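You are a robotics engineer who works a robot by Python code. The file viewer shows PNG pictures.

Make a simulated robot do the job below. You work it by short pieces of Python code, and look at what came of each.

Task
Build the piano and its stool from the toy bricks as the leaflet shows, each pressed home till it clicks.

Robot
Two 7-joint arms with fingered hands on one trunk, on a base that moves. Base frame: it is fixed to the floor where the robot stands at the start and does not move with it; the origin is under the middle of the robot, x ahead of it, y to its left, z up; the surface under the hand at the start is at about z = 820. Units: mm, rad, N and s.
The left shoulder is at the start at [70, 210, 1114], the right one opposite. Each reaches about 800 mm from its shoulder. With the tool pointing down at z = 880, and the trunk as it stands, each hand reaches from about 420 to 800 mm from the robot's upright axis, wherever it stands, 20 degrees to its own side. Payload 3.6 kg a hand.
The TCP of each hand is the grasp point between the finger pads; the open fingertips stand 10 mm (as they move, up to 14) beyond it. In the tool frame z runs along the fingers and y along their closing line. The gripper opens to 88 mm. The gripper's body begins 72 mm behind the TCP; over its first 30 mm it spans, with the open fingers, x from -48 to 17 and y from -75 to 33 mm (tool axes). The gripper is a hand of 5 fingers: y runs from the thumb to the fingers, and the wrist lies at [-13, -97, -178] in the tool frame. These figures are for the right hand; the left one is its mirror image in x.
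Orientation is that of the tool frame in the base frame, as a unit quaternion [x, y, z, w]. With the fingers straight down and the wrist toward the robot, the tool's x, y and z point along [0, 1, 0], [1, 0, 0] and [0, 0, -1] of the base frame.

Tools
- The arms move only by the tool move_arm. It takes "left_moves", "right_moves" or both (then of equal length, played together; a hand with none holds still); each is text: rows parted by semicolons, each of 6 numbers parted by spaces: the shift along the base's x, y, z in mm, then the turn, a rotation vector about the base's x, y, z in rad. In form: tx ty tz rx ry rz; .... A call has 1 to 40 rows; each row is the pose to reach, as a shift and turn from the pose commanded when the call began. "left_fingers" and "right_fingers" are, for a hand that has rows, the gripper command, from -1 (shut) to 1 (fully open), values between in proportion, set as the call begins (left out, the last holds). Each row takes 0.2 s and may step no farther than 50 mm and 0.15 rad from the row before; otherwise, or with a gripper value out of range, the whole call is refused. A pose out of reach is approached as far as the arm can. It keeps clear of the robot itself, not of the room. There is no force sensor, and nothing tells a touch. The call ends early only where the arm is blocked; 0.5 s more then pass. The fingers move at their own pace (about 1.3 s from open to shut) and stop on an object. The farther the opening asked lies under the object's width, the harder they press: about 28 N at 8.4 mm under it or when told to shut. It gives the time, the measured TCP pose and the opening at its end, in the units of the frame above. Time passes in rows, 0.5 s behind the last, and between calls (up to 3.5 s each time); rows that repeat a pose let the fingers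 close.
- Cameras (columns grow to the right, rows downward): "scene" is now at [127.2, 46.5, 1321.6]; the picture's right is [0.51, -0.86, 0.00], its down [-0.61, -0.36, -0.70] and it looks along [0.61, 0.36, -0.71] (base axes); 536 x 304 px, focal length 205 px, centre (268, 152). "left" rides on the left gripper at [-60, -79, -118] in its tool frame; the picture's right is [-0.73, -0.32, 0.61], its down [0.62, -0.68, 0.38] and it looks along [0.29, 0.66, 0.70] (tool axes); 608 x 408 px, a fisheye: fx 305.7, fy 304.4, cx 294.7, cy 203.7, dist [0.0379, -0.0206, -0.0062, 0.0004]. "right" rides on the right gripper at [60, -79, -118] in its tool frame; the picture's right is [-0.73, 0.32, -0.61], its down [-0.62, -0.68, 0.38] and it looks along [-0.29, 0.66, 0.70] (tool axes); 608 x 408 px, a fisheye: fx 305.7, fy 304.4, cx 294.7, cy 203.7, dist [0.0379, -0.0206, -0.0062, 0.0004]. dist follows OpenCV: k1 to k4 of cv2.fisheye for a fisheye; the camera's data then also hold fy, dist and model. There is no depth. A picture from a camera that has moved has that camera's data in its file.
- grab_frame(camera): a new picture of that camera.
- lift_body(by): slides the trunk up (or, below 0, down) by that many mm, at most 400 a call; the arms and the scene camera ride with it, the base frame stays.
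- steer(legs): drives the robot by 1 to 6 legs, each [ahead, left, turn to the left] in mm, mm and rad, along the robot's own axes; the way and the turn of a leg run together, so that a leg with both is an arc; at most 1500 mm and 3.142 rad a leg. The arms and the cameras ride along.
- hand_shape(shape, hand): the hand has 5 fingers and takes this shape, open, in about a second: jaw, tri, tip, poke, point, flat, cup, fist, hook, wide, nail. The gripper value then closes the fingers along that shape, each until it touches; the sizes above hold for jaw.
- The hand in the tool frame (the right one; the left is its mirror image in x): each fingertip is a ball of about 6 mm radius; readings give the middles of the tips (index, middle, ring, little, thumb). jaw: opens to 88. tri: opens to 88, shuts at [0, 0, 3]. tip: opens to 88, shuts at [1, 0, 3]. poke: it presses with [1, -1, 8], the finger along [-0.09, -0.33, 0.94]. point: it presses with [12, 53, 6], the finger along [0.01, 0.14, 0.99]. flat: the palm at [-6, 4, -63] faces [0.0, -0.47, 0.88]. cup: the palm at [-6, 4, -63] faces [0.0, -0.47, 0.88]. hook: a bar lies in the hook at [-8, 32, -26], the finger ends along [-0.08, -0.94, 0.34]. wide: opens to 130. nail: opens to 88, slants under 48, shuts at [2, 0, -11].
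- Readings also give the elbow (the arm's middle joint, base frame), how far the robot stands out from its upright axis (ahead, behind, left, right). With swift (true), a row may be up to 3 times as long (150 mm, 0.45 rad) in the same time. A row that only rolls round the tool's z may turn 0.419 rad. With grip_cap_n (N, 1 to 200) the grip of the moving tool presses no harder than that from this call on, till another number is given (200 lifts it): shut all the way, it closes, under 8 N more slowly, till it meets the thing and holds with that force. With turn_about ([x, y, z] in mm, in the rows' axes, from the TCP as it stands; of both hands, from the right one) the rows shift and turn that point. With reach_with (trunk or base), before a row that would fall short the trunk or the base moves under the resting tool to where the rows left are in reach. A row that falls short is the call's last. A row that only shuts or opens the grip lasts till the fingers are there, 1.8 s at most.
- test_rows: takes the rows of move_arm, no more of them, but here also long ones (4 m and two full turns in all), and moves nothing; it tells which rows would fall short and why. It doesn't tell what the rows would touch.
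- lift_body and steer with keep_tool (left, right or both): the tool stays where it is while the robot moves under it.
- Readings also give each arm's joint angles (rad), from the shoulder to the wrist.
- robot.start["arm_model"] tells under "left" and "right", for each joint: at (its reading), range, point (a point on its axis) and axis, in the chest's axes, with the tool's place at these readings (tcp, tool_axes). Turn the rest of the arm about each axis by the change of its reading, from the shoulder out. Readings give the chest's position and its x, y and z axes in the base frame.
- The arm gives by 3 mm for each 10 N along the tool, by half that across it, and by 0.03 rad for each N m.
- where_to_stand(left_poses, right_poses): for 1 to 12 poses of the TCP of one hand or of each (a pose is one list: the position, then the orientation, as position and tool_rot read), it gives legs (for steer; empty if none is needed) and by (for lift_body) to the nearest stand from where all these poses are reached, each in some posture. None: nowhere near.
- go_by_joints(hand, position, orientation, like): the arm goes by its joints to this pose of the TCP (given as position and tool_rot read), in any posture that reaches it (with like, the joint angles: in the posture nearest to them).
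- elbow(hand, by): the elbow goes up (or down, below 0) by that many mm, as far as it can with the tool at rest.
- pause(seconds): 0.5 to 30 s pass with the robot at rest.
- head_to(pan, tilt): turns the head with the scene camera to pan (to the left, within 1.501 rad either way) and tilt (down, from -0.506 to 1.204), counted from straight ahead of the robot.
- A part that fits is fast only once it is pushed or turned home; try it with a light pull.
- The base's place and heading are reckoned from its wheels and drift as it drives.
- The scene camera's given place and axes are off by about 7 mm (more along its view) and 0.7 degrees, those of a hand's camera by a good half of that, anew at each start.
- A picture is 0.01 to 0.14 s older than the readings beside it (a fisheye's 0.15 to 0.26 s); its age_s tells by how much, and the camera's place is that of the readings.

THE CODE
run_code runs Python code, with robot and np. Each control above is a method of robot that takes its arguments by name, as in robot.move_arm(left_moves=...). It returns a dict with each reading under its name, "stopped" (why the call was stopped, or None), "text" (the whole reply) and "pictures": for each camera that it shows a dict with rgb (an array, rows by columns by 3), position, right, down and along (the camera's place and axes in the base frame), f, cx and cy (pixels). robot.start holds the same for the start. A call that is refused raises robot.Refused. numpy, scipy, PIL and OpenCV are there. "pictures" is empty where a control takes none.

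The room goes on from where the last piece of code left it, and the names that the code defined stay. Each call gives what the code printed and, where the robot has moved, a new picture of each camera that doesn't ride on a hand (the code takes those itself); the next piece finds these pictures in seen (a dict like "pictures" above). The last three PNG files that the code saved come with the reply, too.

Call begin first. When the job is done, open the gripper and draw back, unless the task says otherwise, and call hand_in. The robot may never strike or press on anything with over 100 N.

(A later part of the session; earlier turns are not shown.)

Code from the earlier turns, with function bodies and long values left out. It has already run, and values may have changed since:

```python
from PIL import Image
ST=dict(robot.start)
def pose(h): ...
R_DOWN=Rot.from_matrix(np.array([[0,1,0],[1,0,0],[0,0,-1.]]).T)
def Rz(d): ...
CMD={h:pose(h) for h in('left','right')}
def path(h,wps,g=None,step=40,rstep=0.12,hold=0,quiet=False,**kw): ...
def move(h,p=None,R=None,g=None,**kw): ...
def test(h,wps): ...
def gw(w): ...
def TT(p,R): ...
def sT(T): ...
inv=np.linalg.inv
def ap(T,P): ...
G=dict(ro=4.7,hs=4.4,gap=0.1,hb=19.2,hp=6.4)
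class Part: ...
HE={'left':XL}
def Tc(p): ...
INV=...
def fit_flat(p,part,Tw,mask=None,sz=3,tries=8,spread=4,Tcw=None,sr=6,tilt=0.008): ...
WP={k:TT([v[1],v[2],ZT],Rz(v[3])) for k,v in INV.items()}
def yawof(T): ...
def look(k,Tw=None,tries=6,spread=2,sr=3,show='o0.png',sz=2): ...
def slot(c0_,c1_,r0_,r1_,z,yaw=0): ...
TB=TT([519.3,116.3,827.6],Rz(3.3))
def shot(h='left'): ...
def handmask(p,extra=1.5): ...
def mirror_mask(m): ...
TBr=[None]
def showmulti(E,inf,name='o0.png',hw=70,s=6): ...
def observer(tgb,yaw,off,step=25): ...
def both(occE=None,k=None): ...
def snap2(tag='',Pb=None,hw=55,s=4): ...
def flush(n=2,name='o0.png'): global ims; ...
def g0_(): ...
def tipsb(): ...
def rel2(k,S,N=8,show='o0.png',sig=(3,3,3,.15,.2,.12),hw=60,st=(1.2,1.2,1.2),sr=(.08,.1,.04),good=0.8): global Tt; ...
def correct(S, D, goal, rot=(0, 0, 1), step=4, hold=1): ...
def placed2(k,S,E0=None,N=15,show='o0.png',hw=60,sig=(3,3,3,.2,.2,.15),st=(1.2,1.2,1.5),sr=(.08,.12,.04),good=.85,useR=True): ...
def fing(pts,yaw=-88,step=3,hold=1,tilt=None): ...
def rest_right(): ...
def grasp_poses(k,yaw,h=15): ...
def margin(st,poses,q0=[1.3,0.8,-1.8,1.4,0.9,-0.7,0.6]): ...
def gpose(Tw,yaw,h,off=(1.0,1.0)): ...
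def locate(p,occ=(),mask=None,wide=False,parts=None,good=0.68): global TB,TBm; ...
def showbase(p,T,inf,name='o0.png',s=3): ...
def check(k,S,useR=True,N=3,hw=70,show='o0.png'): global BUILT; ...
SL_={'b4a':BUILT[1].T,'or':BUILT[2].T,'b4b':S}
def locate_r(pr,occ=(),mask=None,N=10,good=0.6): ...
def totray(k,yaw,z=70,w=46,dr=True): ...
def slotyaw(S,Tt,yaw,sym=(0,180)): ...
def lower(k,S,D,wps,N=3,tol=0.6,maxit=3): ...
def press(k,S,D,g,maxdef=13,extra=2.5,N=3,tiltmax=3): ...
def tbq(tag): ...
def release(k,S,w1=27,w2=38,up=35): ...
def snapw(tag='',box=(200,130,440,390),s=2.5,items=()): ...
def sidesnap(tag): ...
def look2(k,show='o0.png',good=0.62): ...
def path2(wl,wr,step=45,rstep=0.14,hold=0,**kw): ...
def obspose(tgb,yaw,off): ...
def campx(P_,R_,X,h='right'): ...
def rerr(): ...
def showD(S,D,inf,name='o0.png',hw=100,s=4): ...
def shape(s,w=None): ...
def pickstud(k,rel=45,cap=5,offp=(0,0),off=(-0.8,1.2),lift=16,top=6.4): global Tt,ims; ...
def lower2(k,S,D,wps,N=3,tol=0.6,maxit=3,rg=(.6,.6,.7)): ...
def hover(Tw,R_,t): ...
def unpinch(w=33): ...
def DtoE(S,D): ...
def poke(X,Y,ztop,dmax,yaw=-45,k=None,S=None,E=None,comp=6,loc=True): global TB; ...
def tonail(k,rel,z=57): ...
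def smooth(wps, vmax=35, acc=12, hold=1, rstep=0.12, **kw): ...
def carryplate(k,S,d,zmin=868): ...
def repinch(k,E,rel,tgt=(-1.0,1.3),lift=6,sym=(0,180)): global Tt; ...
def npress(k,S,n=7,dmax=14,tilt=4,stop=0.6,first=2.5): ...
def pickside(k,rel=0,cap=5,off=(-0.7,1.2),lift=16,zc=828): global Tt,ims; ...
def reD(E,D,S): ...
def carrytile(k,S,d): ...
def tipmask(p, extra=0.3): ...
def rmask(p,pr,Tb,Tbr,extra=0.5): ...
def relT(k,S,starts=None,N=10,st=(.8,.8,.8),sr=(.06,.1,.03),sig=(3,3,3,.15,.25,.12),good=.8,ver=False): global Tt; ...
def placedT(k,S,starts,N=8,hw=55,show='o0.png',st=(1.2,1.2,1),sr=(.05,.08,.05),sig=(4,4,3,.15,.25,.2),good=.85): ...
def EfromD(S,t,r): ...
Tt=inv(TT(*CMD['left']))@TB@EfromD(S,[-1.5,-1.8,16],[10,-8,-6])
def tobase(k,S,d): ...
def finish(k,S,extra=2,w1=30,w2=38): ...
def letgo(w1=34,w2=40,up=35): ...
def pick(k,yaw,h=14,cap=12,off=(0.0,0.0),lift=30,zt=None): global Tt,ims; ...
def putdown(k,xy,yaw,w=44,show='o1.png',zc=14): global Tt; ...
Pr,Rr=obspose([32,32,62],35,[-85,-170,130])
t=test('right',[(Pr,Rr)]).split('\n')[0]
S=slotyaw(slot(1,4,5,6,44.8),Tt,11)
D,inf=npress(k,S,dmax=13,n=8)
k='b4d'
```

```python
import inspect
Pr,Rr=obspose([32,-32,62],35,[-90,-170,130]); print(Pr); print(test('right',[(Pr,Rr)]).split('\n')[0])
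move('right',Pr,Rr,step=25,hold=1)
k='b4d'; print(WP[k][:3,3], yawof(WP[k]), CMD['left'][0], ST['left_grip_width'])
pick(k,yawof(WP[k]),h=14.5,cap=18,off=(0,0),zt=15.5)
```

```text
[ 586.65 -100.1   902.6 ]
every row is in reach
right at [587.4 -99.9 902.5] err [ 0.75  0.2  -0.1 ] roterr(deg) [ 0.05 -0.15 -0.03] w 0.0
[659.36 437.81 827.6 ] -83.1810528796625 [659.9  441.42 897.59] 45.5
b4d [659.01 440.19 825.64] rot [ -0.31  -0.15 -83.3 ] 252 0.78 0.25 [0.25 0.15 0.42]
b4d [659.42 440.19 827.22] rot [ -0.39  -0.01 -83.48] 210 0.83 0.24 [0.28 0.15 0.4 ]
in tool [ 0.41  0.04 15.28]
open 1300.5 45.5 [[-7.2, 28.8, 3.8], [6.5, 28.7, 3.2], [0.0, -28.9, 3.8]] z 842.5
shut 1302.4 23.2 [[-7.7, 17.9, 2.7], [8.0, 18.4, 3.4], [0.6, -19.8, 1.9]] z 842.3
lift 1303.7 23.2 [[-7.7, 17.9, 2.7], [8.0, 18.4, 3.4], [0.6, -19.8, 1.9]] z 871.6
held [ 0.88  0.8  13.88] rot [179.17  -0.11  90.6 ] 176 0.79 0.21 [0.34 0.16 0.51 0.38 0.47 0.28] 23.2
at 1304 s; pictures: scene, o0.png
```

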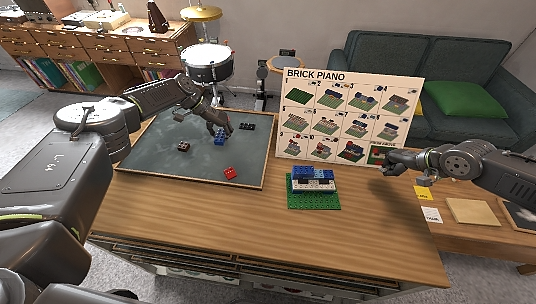

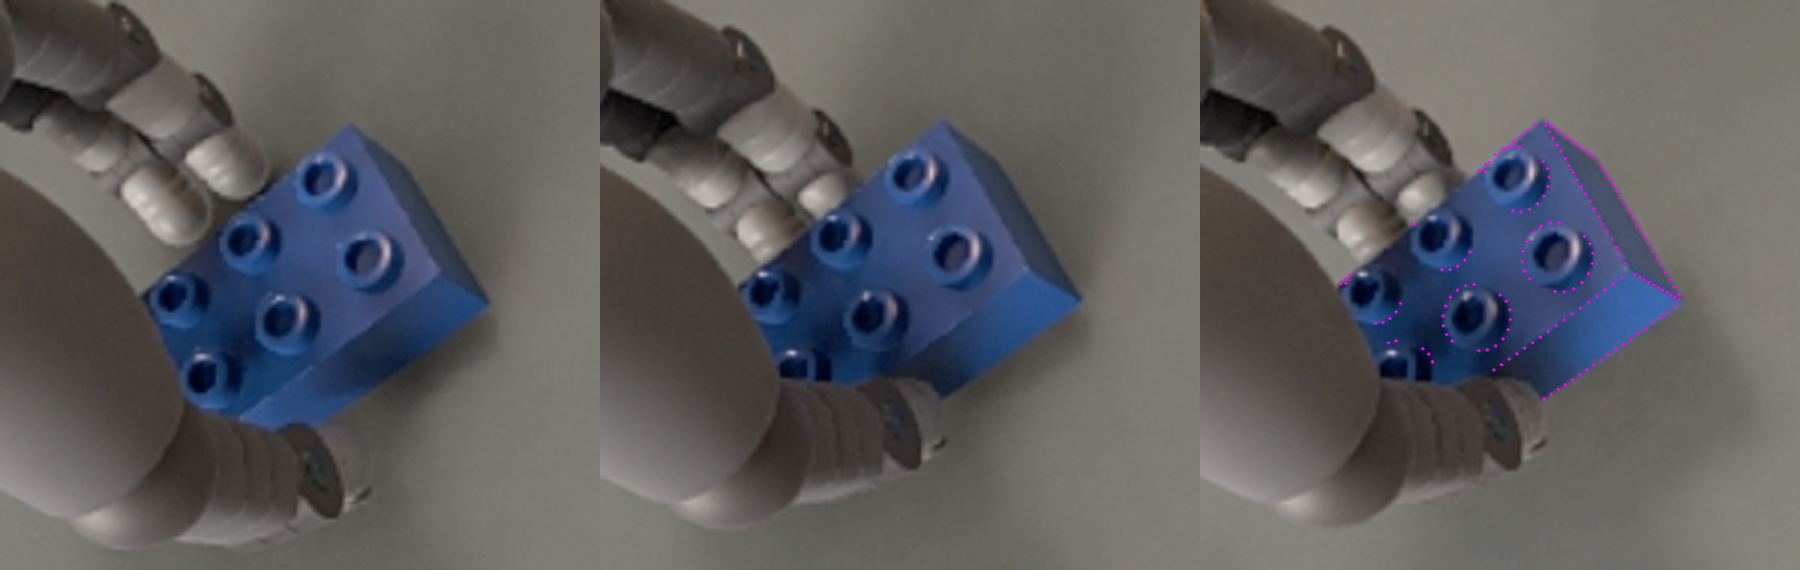

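```python
S=slotyaw(slot(5,8,5,6,44.8),Tt,11)
ok=tobase(k,S,[0,-5,26]); print(ok)
if ok:
    Tb,infb=locate(shot(),occ=[INV[k][0].at(inv(HE['left'])@Tt)],wide=True); print(infb['inl'],TB[:3,3])
    Tt[2,3]-=1
    D,inf=rel2(k,S)
```

```text
[1.607, -0.031, -1.911, 1.466, 0.984, -1.374, 1.868] 23.2
True
BASE FIT POOR 0.5486240571624535
0.5486240571624535 [539.35  98.49 828.78]
BASE FIT POOR 0.5481668921967917
rel [-1.46 -6.85 28.56] rot [0.02 0.55 0.68] | in hand [ 0.71 -0.21 13.02] | inl 0.75 (0.55 0.51) w 23.2 TB [539.35  98.49 828.78] t 1309.6
at 1310 s; pictures: scene, o0.png
```

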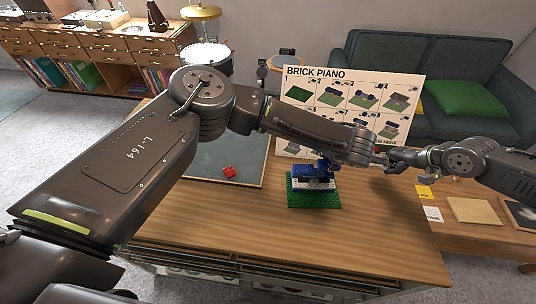

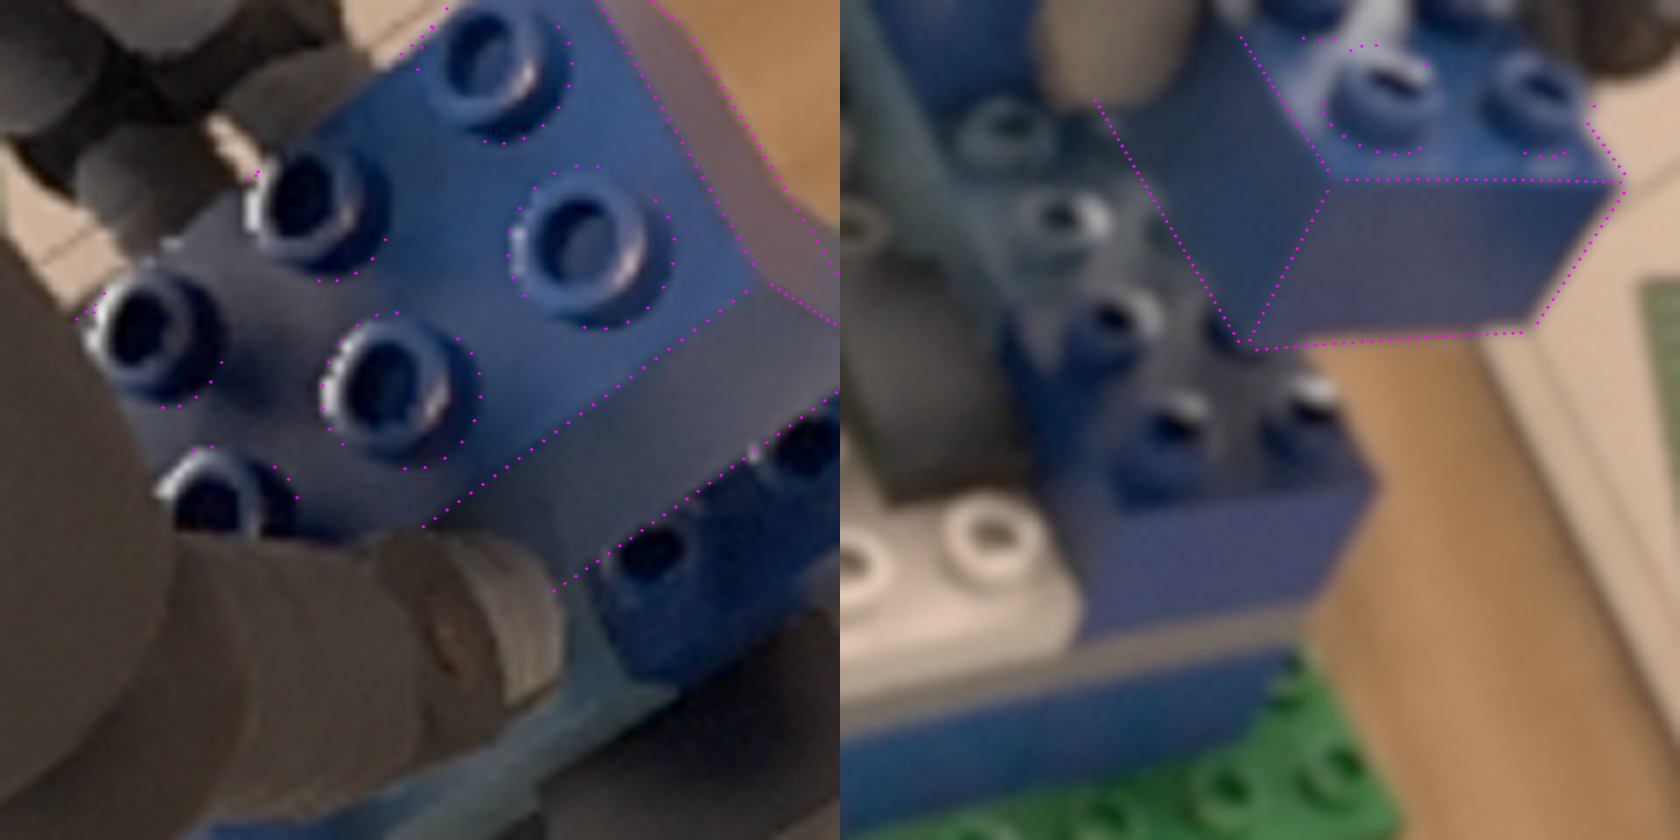

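```python
p=shot(); Tb,infb=locate(p,occ=[INV[k][0].at(inv(HE['left'])@Tt)]); print(infb['inl'],sT(Tc(p)@Tb),sT(TB)); showbase(p,Tb,infb,s=5)
Image.fromarray(p['rgb']).resize((1216,816)).save('o1.png')
```

```text
0.5510075512185397 [539.83 100.28 827.01] rot [-0.28  0.5  10.99] [539.83 100.28 827.01] rot [-0.28  0.5  10.99]
at 1310 s; pictures: o0.png, o1.png
```

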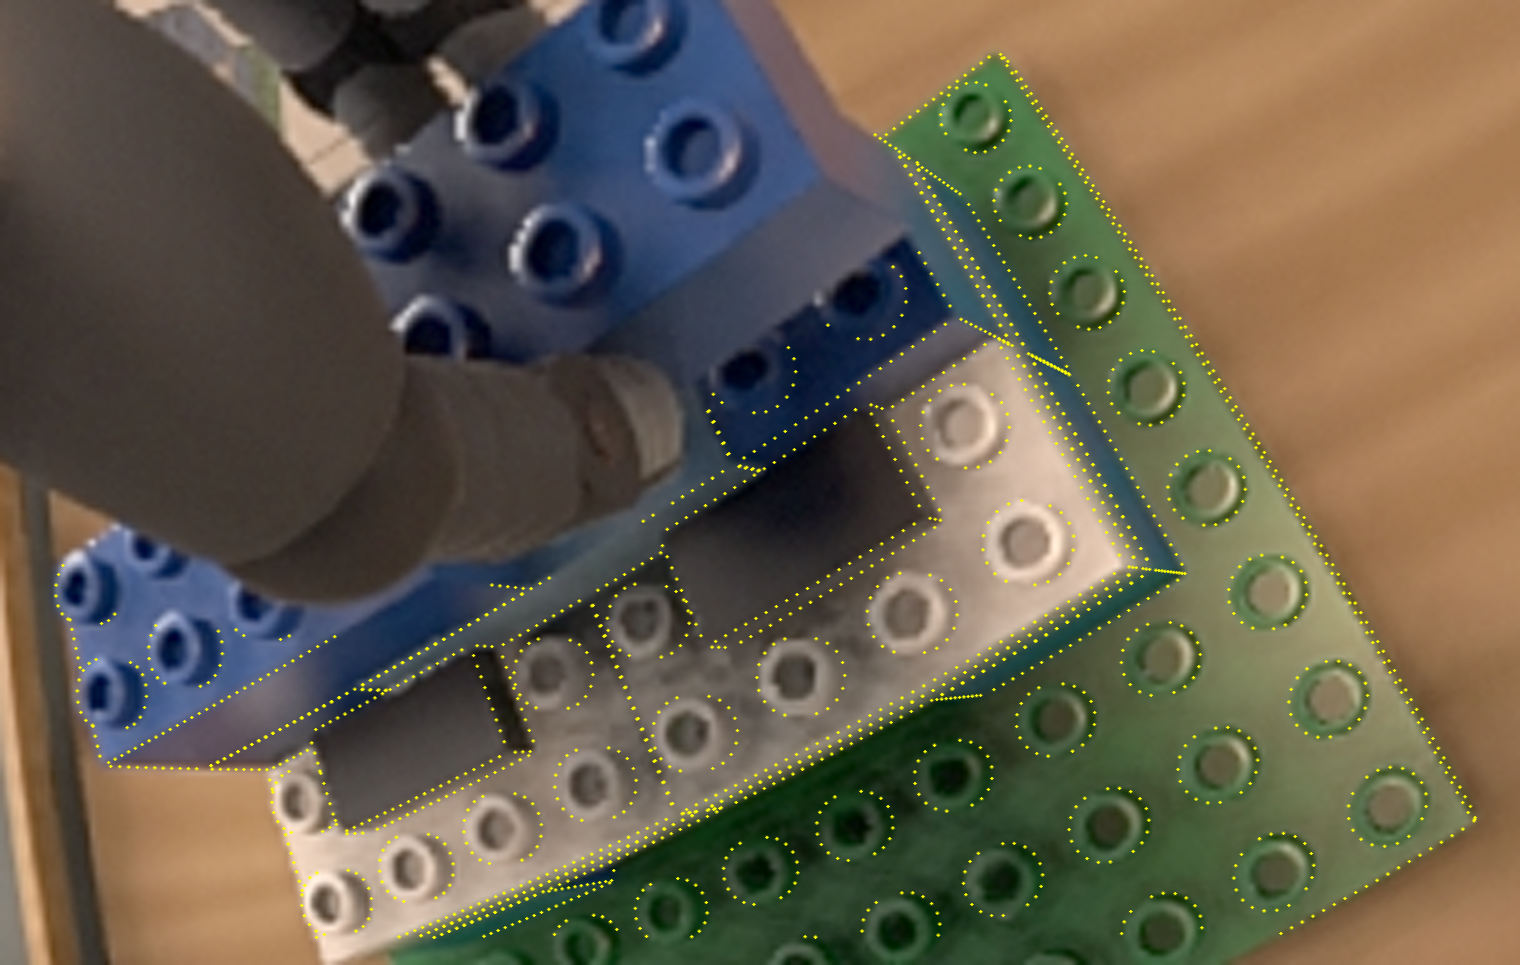

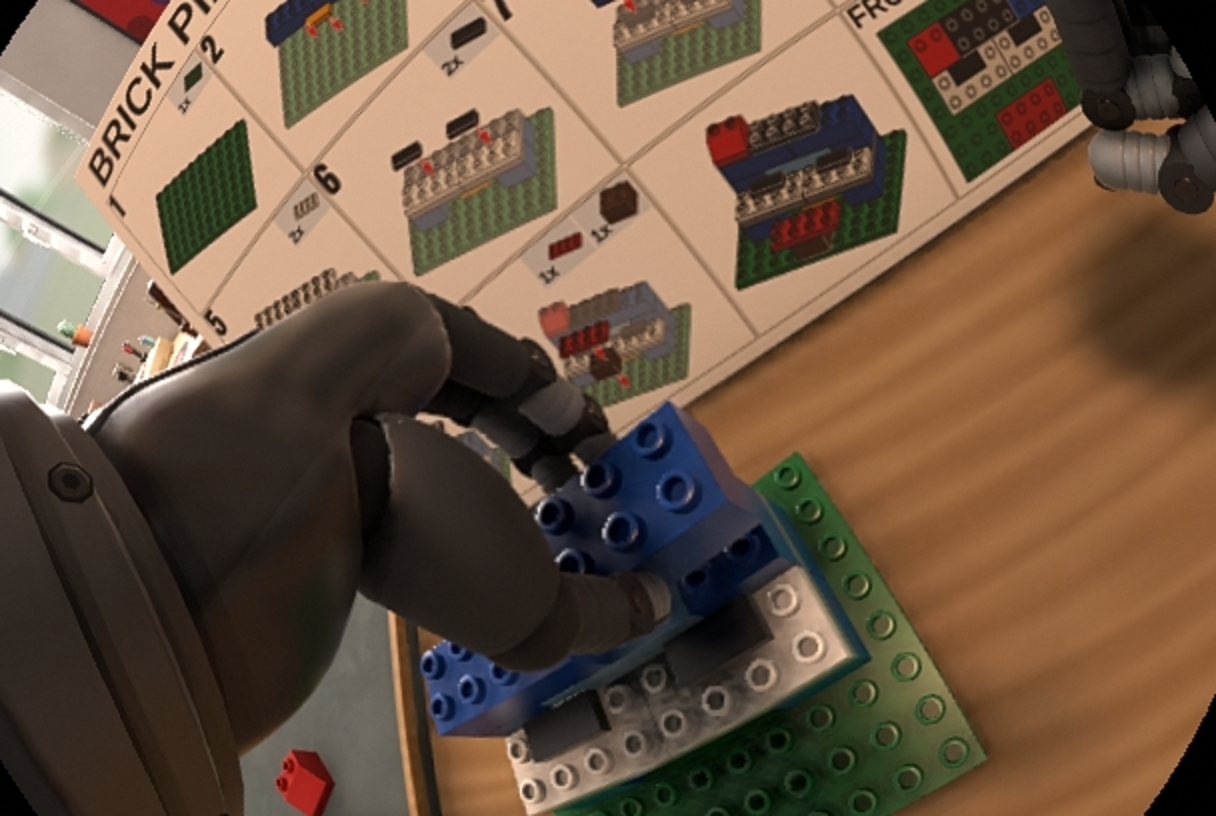

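```python
src=inspect.getsource(locate).replace("inf['inl']>0.55","inf['inl']>0.47").replace("good=0.68","good=0.58").replace("good-0.04","good-0.07")
import linecache
def defn(src,name):
    fn='<%s_%d>'%(name,len(linecache.cache)); linecache.cache[fn]=(len(src),None,src.splitlines(True),fn); exec(compile(src,fn,'exec'),globals())
defn(src,'locate')
D,inf=rel2(k,S,show=None,N=4)
D,inf=lower2(k,S,D,[(0,-3,21),(0,-2,10),(0.2,-0.7,5.6)])
D,inf=rel2(k,S)
```

```text
rel [-1.4  -6.81 28.51] rot [-0.04  0.64  0.68] | in hand [ 0.71 -0.18 13.08] | inl 0.74 (0.54 0.51) w 23.2 TB [539.86 100.29 826.99] t 1309.6
rel [ 0.51 -2.36 20.77] rot [0.16 0.03 0.14] | in hand [ 0.77 -0.06 13.12] | inl 0.78 (0.55 0.49) w 23.2 TB [539.52  99.56 827.19] t 1310.5
rel [ 0.72 -1.42 12.28] rot [ 0.49  0.46 -1.24] | in hand [ 0.96 -0.02 12.87] | inl 0.76 (0.58 0.50) w 22.5 TB [538.89  98.93 825.14] t 1311.3
rel [ 0.44 -2.29  4.8 ] rot [ 0.05 -0.06 -1.01] | in hand [ 1.01  0.37 13.25] | inl 0.69 (0.58 0.51) w 22.4 TB [538.89 100.4  825.34] t 1312.2
rel [-0.08 -1.11  4.02] rot [ 0.5  -0.18  0.65] | in hand [ 0.66  0.19 12.95] | inl 0.62 (0.57 0.51) w 22.7 TB [538.98 100.72 827.34] t 1312.8
rel [-0.11 -1.11  4.08] rot [ 0.57 -0.21  0.62] | in hand [ 0.67  0.18 12.9 ] | inl 0.66 (0.58 0.49) w 22.7 TB [538.96 100.71 827.37] t 1312.8
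at 1313 s; pictures: scene, o0.png
```

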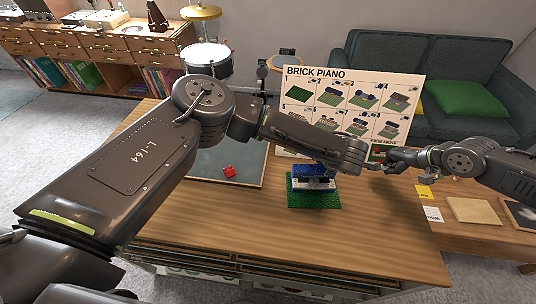

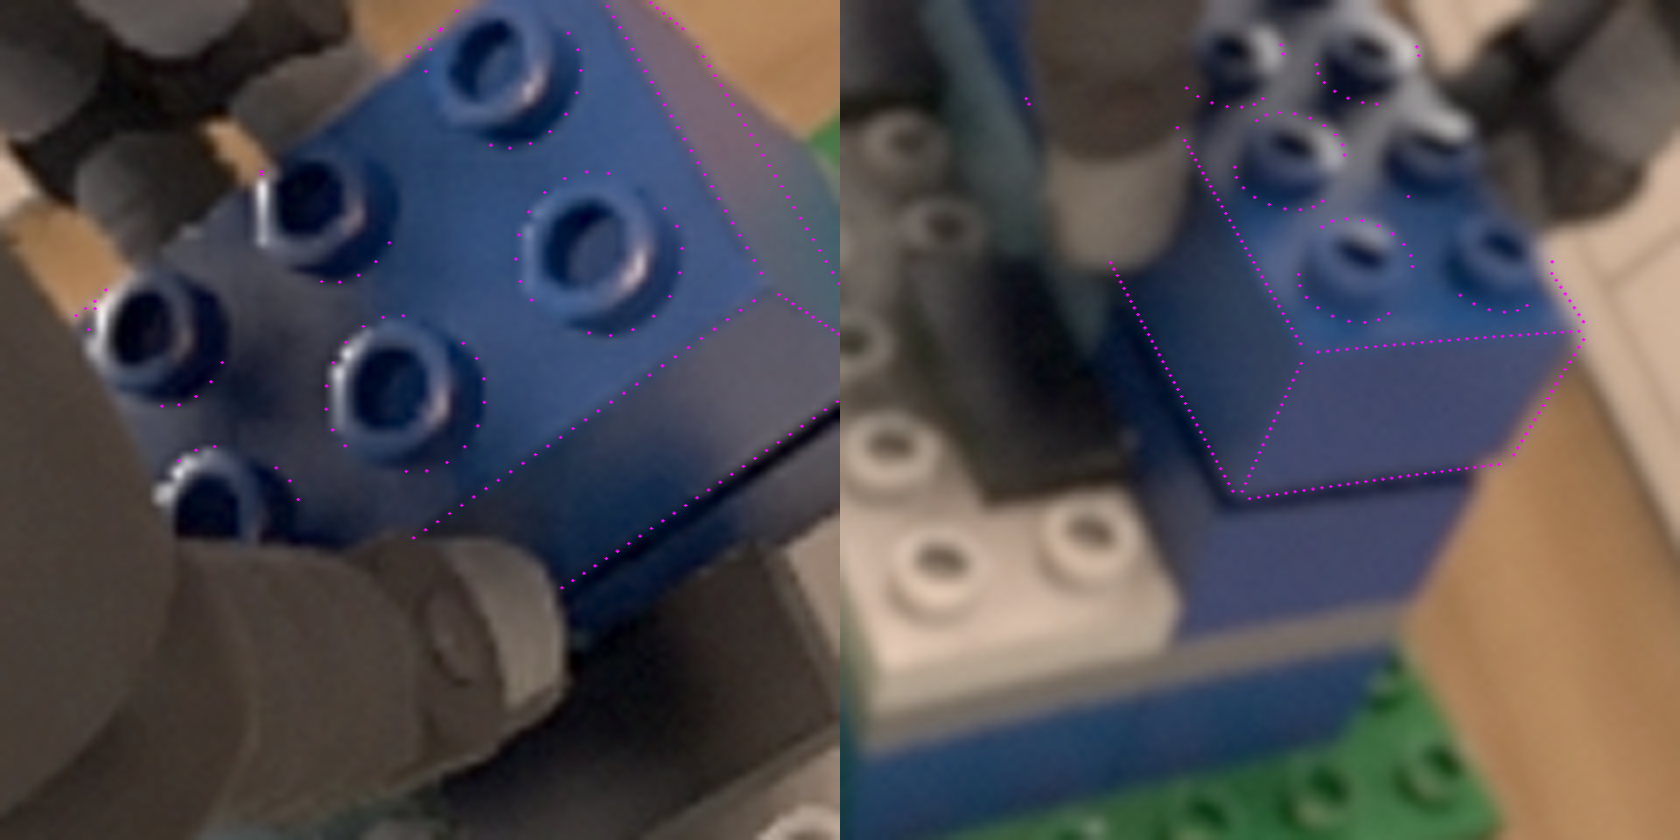

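```python
correct(S,D,(0.2,0.1,4.6),rot=(0,0,.5),step=2); D,inf=rel2(k,S,show=None,N=5,good=.72)
correct(S,D,(0.2,0.0,3.2),rot=(0,0,.5),step=2); D,inf=rel2(k,S,show=None,N=5,good=.72)
print(pose('left')[0]-CMD['left'][0])
if D[2,3]<3.9 or np.abs(D[:2,3]).max()<0.6:
    D,inf=npress(k,S,dmax=13,n=8)
D,inf=rel2(k,S)
```

```text
rel [-0.11  0.15  4.17] rot [ 0.68 -0.1   0.85] | in hand [ 0.81  0.22 12.96] | inl 0.75 (0.57 0.51) w 22.7 TB [539.52 101.39 827.8 ] t 1313.4
rel [0.21 0.58 3.77] rot [ 0.19 -0.05  0.65] | in hand [ 0.68  0.39 13.41] | inl 0.76 (0.57 0.51) w 22.7 TB [539.9  100.66 826.7 ] t 1313.9
[-3.07  3.78  0.72]
rel [0.44 0.32 3.27] rot [0.64 0.1  0.39] | in hand [ 0.81  0.24 12.83] | inl 0.76 (0.57 0.51) w 22.7 TB [539.3  100.79 825.3 ] t 1314.6
   defl 2.0
rel [0.53 0.36 3.15] rot [ 0.67 -0.25  0.39] | in hand [ 0.76  0.28 12.35] | inl 0.77 (0.57 0.51) w 23.1 TB [539.18 100.74 823.5 ] t 1315.3
   defl 4.9
rel [0.44 0.32 3.  ] rot [ 0.7  -0.05  0.44] | in hand [ 0.85  0.12 11.95] | inl 0.74 (0.56 0.49) w 23.0 TB [539.01 100.88 821.6 ] t 1316.0
   defl 5.9
rel [0.47 0.32 2.91] rot [ 0.84 -0.24  0.39] | in hand [ 1.    0.03 11.44] | inl 0.75 (0.57 0.50) w 23.3 TB [538.83 101.06 819.74] t 1316.8
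   defl 8.0
rel [0.35 0.37 2.89] rot [ 0.99 -0.26  0.41] | in hand [ 0.98 -0.1  10.89] | inl 0.72 (0.57 0.50) w 23.6 TB [538.43 100.8  818.04] t 1317.5
   defl 10.0
rel [0.39 0.37 2.77] rot [ 1.02 -0.06  0.39] | in hand [ 1.16 -0.21  9.72] | inl 0.75 (0.58 0.50) w 23.8 TB [538.19 100.98 816.88] t 1318.2
   defl 10.8
rel [-0.22  0.09  1.99] rot [2.57 0.6  0.35] | in hand [ 1.12 -0.57  7.91] | inl 0.65 (0.58 0.50) w 23.9 TB [538.36 101.23 816.95] t 1318.9
   defl 8.1
rel [0.05 0.14 0.08] rot [0.8  0.31 0.37] | in hand [ 0.9  -0.09  6.75] | inl 0.66 (0.60 0.49) w 23.7 TB [538.55 101.01 817.59] t 1319.9
   defl 5.9
rel [0.16 0.19 0.01] rot [0.84 0.22 0.33] | in hand [0.95 0.02 6.84] | inl 0.67 (0.60 0.50) w 23.7 TB [538.56 101.02 817.58] t 1319.9
at 1320 s; pictures: scene, o0.png
```

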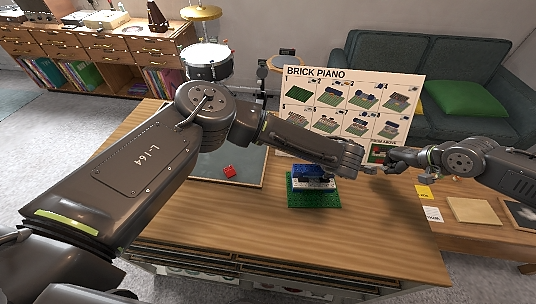

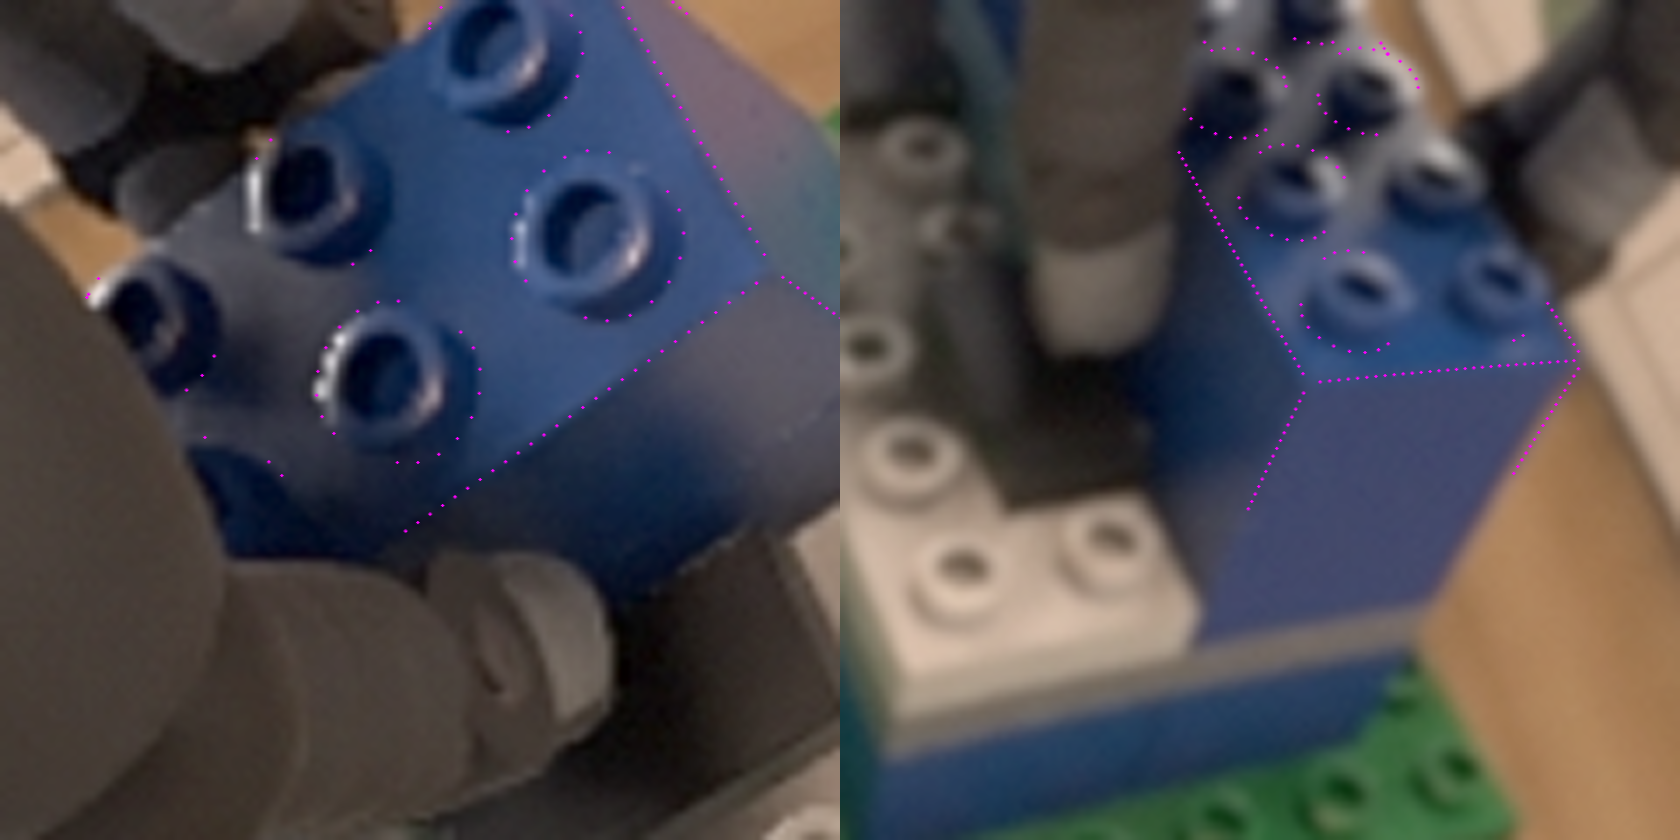

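```python
finish(k,S,extra=3.0,w1=32,w2=42)
E=check(k,S)
print(list(SL_.keys()), CMD['left'][0])
```

```text
last defl 8.7
placed b4d [ 0.58  0.45 -0.37] rot [ 0.65  0.06 -0.01] inl 0.60 (0.55, 0.47) TB [539.16 100.7  829.99] 11.4
['b4a', 'or', 'b4b', 'b2a', 'b2b', 'g1', 'g2', 'w1', 'w2', 't1', 't2', 'b2c', 'lb', 'b2d', 'b4c', 'b4d'] [577.07  75.22 910.9 ]
at 1326 s; pictures: scene, o0.png
```

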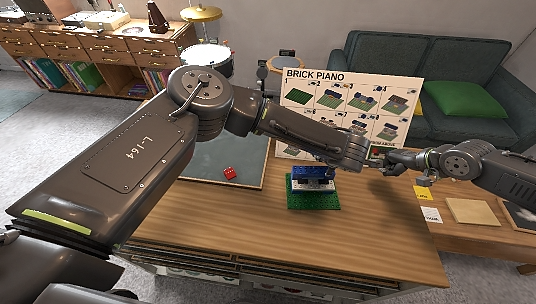

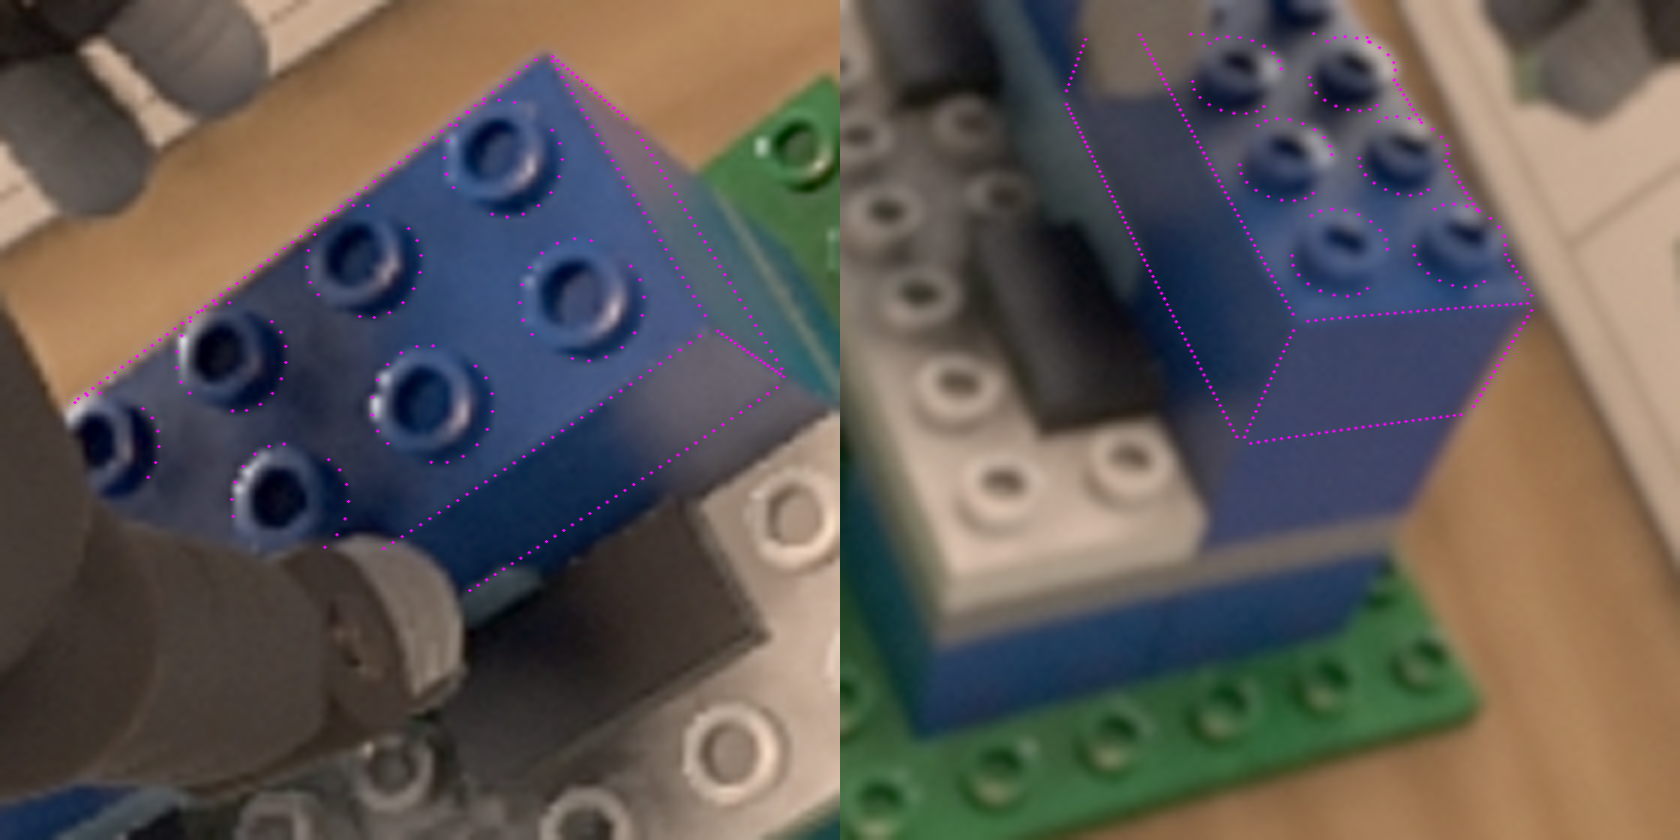

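```python
k='sl'; print(sT(WP[k])); pr_=INV[k][0]; print(type(pr_), {a:(v if not hasattr(v,'shape') or np.size(v)<20 else np.shape(v)) for a,v in vars(pr_).items()})
p=shot(); Image.fromarray(p['rgb']).resize((1216,816),Image.BICUBIC).save('o1.png')
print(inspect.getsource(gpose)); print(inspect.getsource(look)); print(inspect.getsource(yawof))
```

```text
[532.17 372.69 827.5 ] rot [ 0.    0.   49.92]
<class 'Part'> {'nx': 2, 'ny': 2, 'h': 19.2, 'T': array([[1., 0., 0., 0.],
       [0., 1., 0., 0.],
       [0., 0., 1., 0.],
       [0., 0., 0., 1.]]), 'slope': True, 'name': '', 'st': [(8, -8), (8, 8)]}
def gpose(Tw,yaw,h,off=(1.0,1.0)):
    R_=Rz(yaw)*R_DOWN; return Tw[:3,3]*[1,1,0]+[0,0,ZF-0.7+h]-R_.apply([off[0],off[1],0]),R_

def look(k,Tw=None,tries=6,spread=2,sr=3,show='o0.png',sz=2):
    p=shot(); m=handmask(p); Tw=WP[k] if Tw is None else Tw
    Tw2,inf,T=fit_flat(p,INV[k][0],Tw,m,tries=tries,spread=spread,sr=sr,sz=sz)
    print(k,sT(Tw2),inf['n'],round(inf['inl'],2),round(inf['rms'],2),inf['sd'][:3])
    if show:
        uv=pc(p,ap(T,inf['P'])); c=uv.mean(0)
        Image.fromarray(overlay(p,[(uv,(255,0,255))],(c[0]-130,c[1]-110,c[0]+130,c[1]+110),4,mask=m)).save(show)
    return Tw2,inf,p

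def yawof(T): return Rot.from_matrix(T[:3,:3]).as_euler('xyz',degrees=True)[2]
at 1326 s; pictures: o1.png
```

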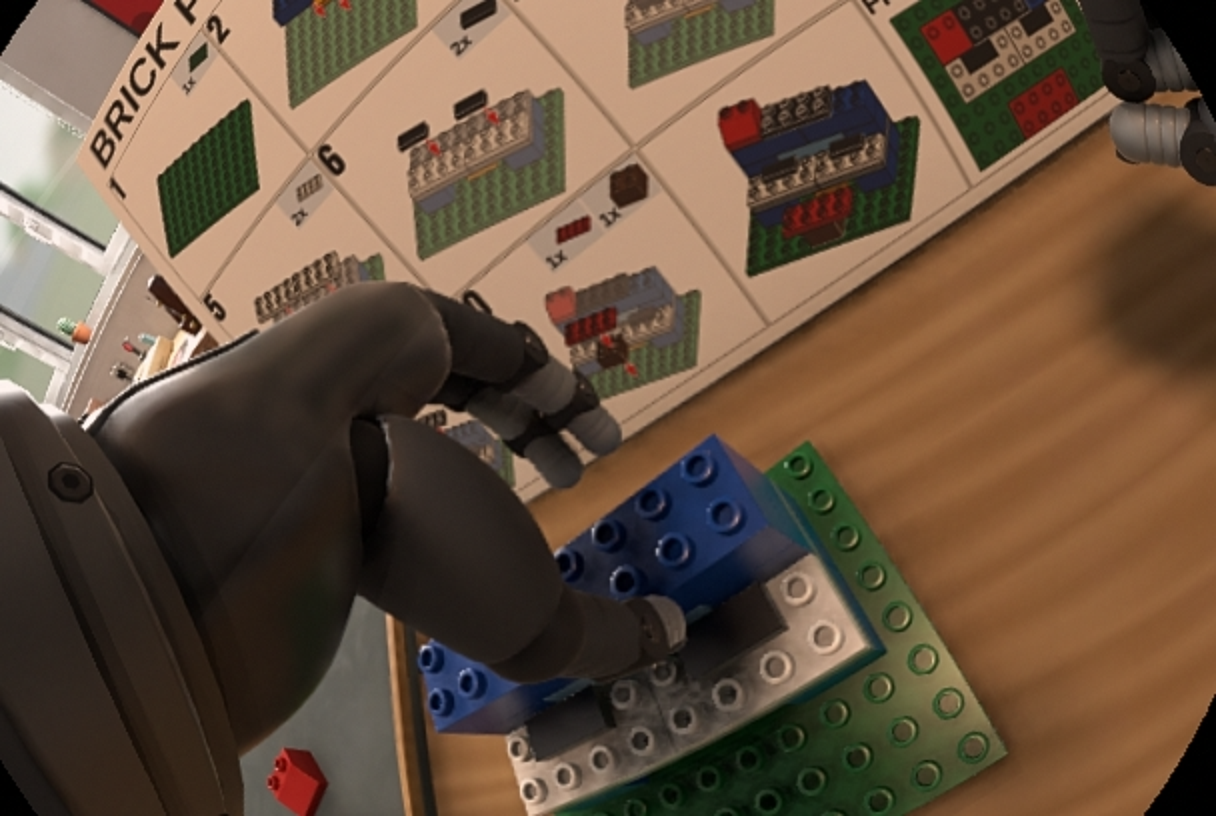

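```python
k='sl'
c=WP[k][:3,3]; R_=Rz(-40)*R_DOWN; p0,R0=CMD['left']
print(test('left',[(c+[0,0,100],R_),(c+[0,0,10],R_)]).split('\n')[0])
path('left',[([p0[0]-10,p0[1],945],R0,25),([530,280,950],R0,40),(c+[0,0,110],R_,40),(c+[0,0,70],R_,20)],g=gw(46),hold=1,quiet=True)
look2(k)
```

```text
every row is in reach
sl [537.5  367.13 827.91] rot [ 0.1   0.   46.75] 0.56
at 1331 s; pictures: scene, o0.png
```

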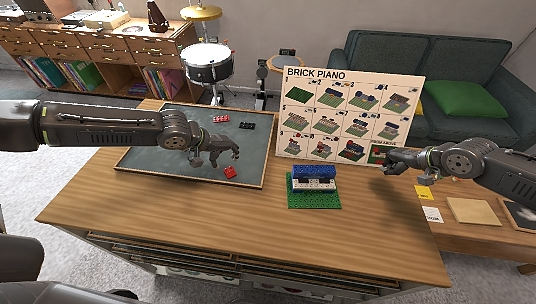

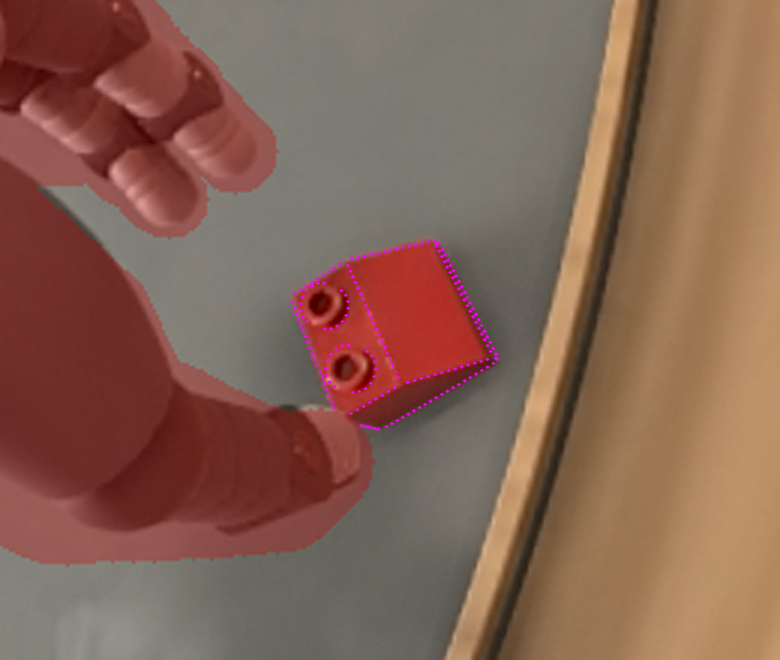

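```python
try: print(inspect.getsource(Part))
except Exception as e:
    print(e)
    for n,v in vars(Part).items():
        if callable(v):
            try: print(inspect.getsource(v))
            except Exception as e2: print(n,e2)
yaw=yawof(WP[k])-90
P_,R_=gpose(WP[k],yaw,40,(-4,0)); move('left',P_,R_,step=12,hold=1,quiet=True)
Tw,inf,p=look(k,tries=6); WP[k]=Tw
```

```text
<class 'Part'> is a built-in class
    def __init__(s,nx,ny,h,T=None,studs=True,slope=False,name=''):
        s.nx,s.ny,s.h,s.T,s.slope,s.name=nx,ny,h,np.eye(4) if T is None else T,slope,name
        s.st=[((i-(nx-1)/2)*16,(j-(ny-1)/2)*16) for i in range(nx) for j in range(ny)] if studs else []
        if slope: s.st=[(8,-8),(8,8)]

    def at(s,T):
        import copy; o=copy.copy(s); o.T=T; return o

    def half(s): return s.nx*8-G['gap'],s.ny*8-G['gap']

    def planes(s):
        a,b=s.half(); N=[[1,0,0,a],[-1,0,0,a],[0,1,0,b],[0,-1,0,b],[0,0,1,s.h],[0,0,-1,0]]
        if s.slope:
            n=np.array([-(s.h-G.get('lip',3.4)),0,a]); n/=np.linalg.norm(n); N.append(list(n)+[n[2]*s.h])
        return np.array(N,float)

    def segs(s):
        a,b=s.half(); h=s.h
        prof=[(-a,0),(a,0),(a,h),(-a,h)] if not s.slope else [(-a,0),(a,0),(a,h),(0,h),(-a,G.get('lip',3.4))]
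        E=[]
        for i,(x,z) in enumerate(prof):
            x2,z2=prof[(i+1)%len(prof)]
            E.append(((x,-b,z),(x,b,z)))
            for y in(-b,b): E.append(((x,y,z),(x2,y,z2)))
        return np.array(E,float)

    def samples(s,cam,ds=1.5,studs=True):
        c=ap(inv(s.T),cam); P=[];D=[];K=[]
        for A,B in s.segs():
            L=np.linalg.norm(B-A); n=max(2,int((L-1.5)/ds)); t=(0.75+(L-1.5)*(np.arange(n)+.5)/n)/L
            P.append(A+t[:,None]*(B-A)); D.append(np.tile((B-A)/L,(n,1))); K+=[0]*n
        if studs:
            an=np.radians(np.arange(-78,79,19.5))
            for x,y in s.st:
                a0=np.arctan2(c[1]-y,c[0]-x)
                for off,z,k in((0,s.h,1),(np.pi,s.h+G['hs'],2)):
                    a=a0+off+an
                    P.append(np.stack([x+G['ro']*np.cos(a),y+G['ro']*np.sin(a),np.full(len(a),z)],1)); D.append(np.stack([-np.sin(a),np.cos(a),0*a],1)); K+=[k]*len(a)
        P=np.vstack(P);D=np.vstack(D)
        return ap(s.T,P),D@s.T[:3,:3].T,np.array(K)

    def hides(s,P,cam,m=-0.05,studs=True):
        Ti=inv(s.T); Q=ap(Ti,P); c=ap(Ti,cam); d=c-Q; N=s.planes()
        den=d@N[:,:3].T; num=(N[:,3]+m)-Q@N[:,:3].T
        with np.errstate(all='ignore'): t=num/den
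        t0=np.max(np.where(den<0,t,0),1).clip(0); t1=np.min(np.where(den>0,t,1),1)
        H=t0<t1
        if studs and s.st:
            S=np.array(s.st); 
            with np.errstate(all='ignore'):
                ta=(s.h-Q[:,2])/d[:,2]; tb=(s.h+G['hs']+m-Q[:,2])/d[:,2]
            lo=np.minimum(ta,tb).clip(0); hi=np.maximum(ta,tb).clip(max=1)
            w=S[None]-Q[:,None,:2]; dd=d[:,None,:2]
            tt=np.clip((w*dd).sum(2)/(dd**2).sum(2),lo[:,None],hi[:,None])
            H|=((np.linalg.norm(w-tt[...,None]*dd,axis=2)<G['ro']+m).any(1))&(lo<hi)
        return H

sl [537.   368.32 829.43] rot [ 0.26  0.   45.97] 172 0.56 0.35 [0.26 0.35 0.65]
at 1332 s; pictures: scene, o0.png
```

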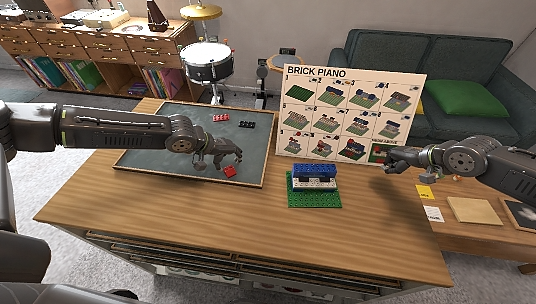

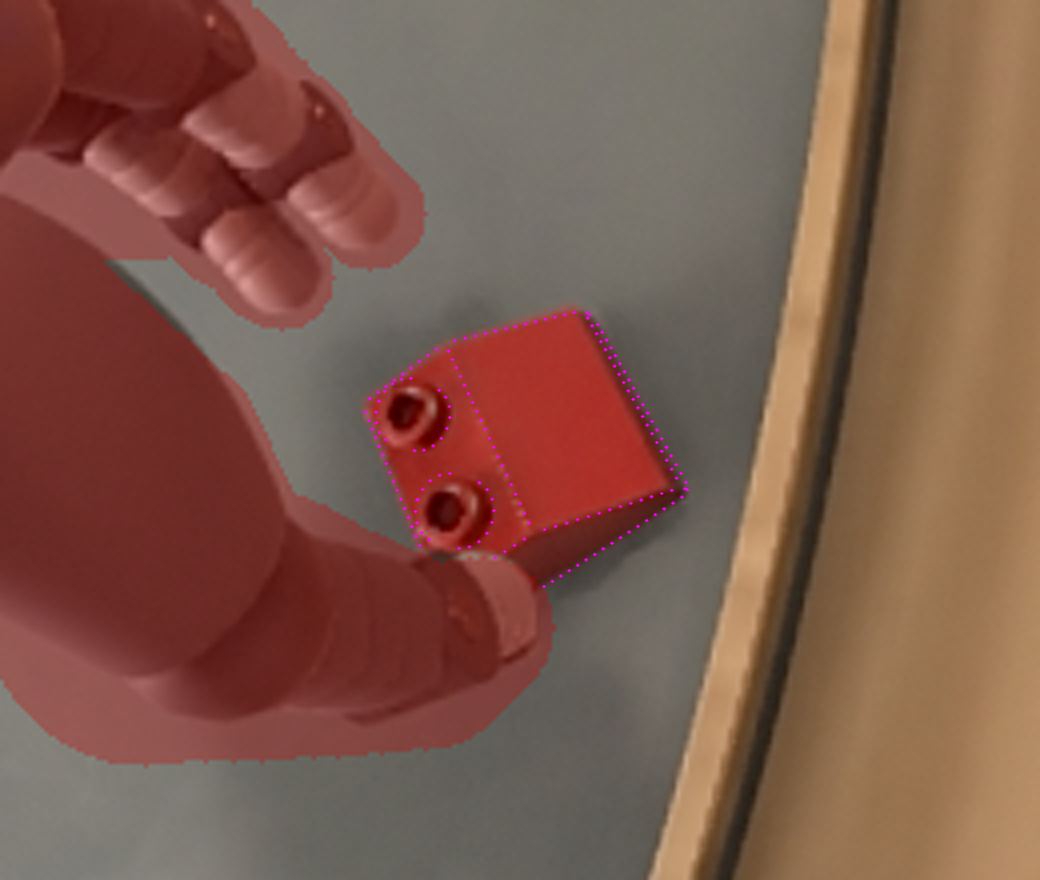

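```python
m=handmask(p)
for lip in (3.4,4.5,5.5,6.4,7.5):
    G['lip']=lip
    Tw2,inf,T=fit_flat(p,INV[k][0],WP[k],m,tries=5,spread=1,sr=2,sz=1.5)
    print(lip,sT(Tw2),inf['n'],round(inf['inl'],2),round(inf['rms'],2))
print(G)
```

```text
3.4 [536.83 368.35 829.69] rot [ 0.39 -0.01 46.03] 172 0.58 0.34
4.5 [537.02 368.37 829.45] rot [ 0.37 -0.01 46.09] 172 0.61 0.31
5.5 [537.23 368.45 829.13] rot [ 0.37 -0.03 45.74] 170 0.64 0.29
6.4 [537.36 368.53 828.89] rot [ 0.38 -0.03 45.45] 172 0.72 0.26
7.5 [537.3  368.55 828.86] rot [ 0.38 -0.07 45.04] 174 0.76 0.21
{'ro': 4.7, 'hs': 4.5, 'gap': 0.1, 'hb': 19.2, 'hp': 6.4, 'lip': 7.5}
at 1332 s; pictures: none, as the robot has not moved
```

```python
res=[]
for lip in (7.0,7.5,8.0,8.5,9.6):
    G['lip']=lip
    Tw2,inf,T=fit_flat(p,INV[k][0],WP[k],m,tries=5,spread=1,sr=2,sz=1.5)
    print(lip,sT(Tw2),inf['n'],round(inf['inl'],2),round(inf['rms'],2)); res.append((inf['inl']-inf['rms']*.3,lip,Tw2))
_,G['lip'],WP[k]=max(res,key=lambda r:r[0]); print(G['lip'])
Tw,inf,p=look(k,tries=6)
```

```text
7.0 [537.38 368.55 828.8 ] rot [ 0.39 -0.04 45.18] 172 0.75 0.22
7.5 [537.3  368.55 828.86] rot [ 0.38 -0.07 45.04] 174 0.76 0.21
8.0 [537.17 368.54 829.03] rot [ 0.34 -0.13 44.99] 172 0.75 0.22
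8.5 [537.04 368.53 829.2 ] rot [ 0.31 -0.17 44.97] 172 0.72 0.25
9.6 [537.01 368.53 829.27] rot [ 0.26 -0.18 44.98] 174 0.56 0.31
7.5
sl [537.32 368.57 828.79] rot [ 0.47 -0.14 45.12] 174 0.76 0.2 [0.2  0.28 0.53]
at 1332 s; pictures: o0.png
```

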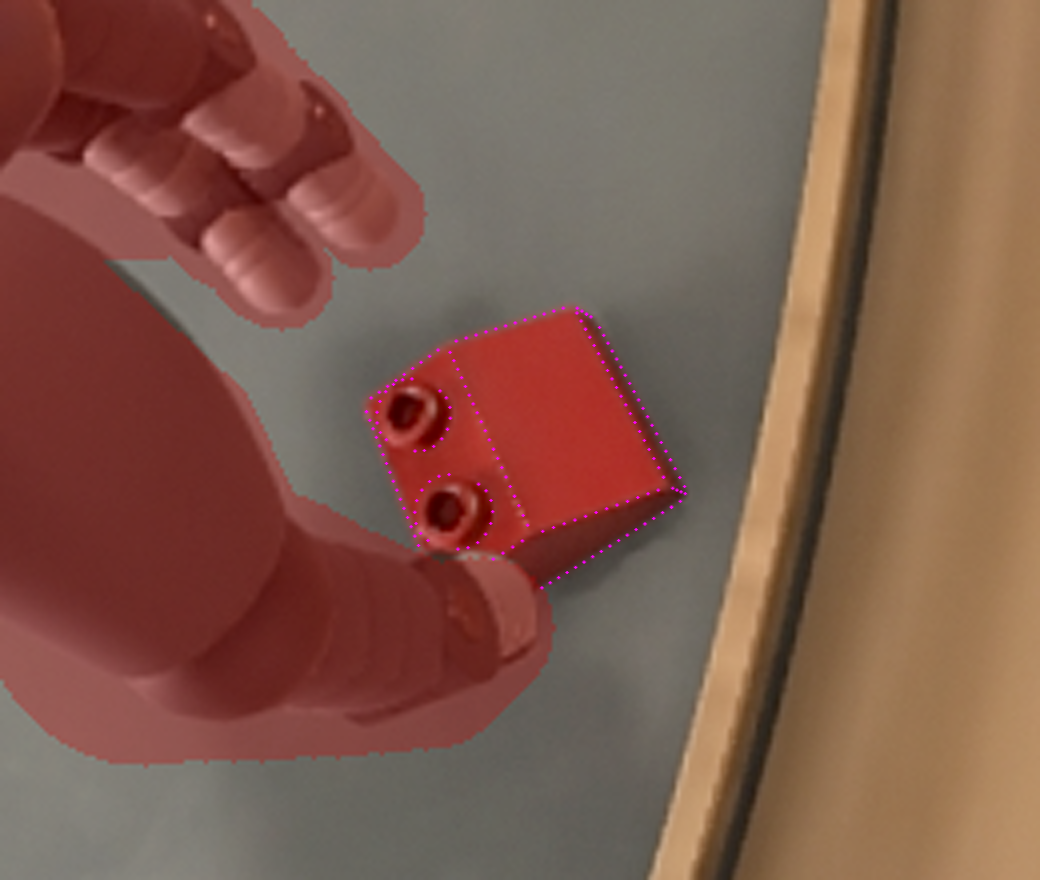

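```python
Pr,Rr=obspose([32,48,72],5,[-130,-95,125]); print(Pr, CMD['right'][0]); print(test('right',[(Pr,Rr)]).split('\n')[0])
print(ap(inv(TB),Pr))
```

```text
[515.48   6.23 908.81] [ 586.65 -100.1   902.6 ]
every row is in reach
[-42.42 -87.87  78.6 ]
at 1332 s; pictures: scene
```

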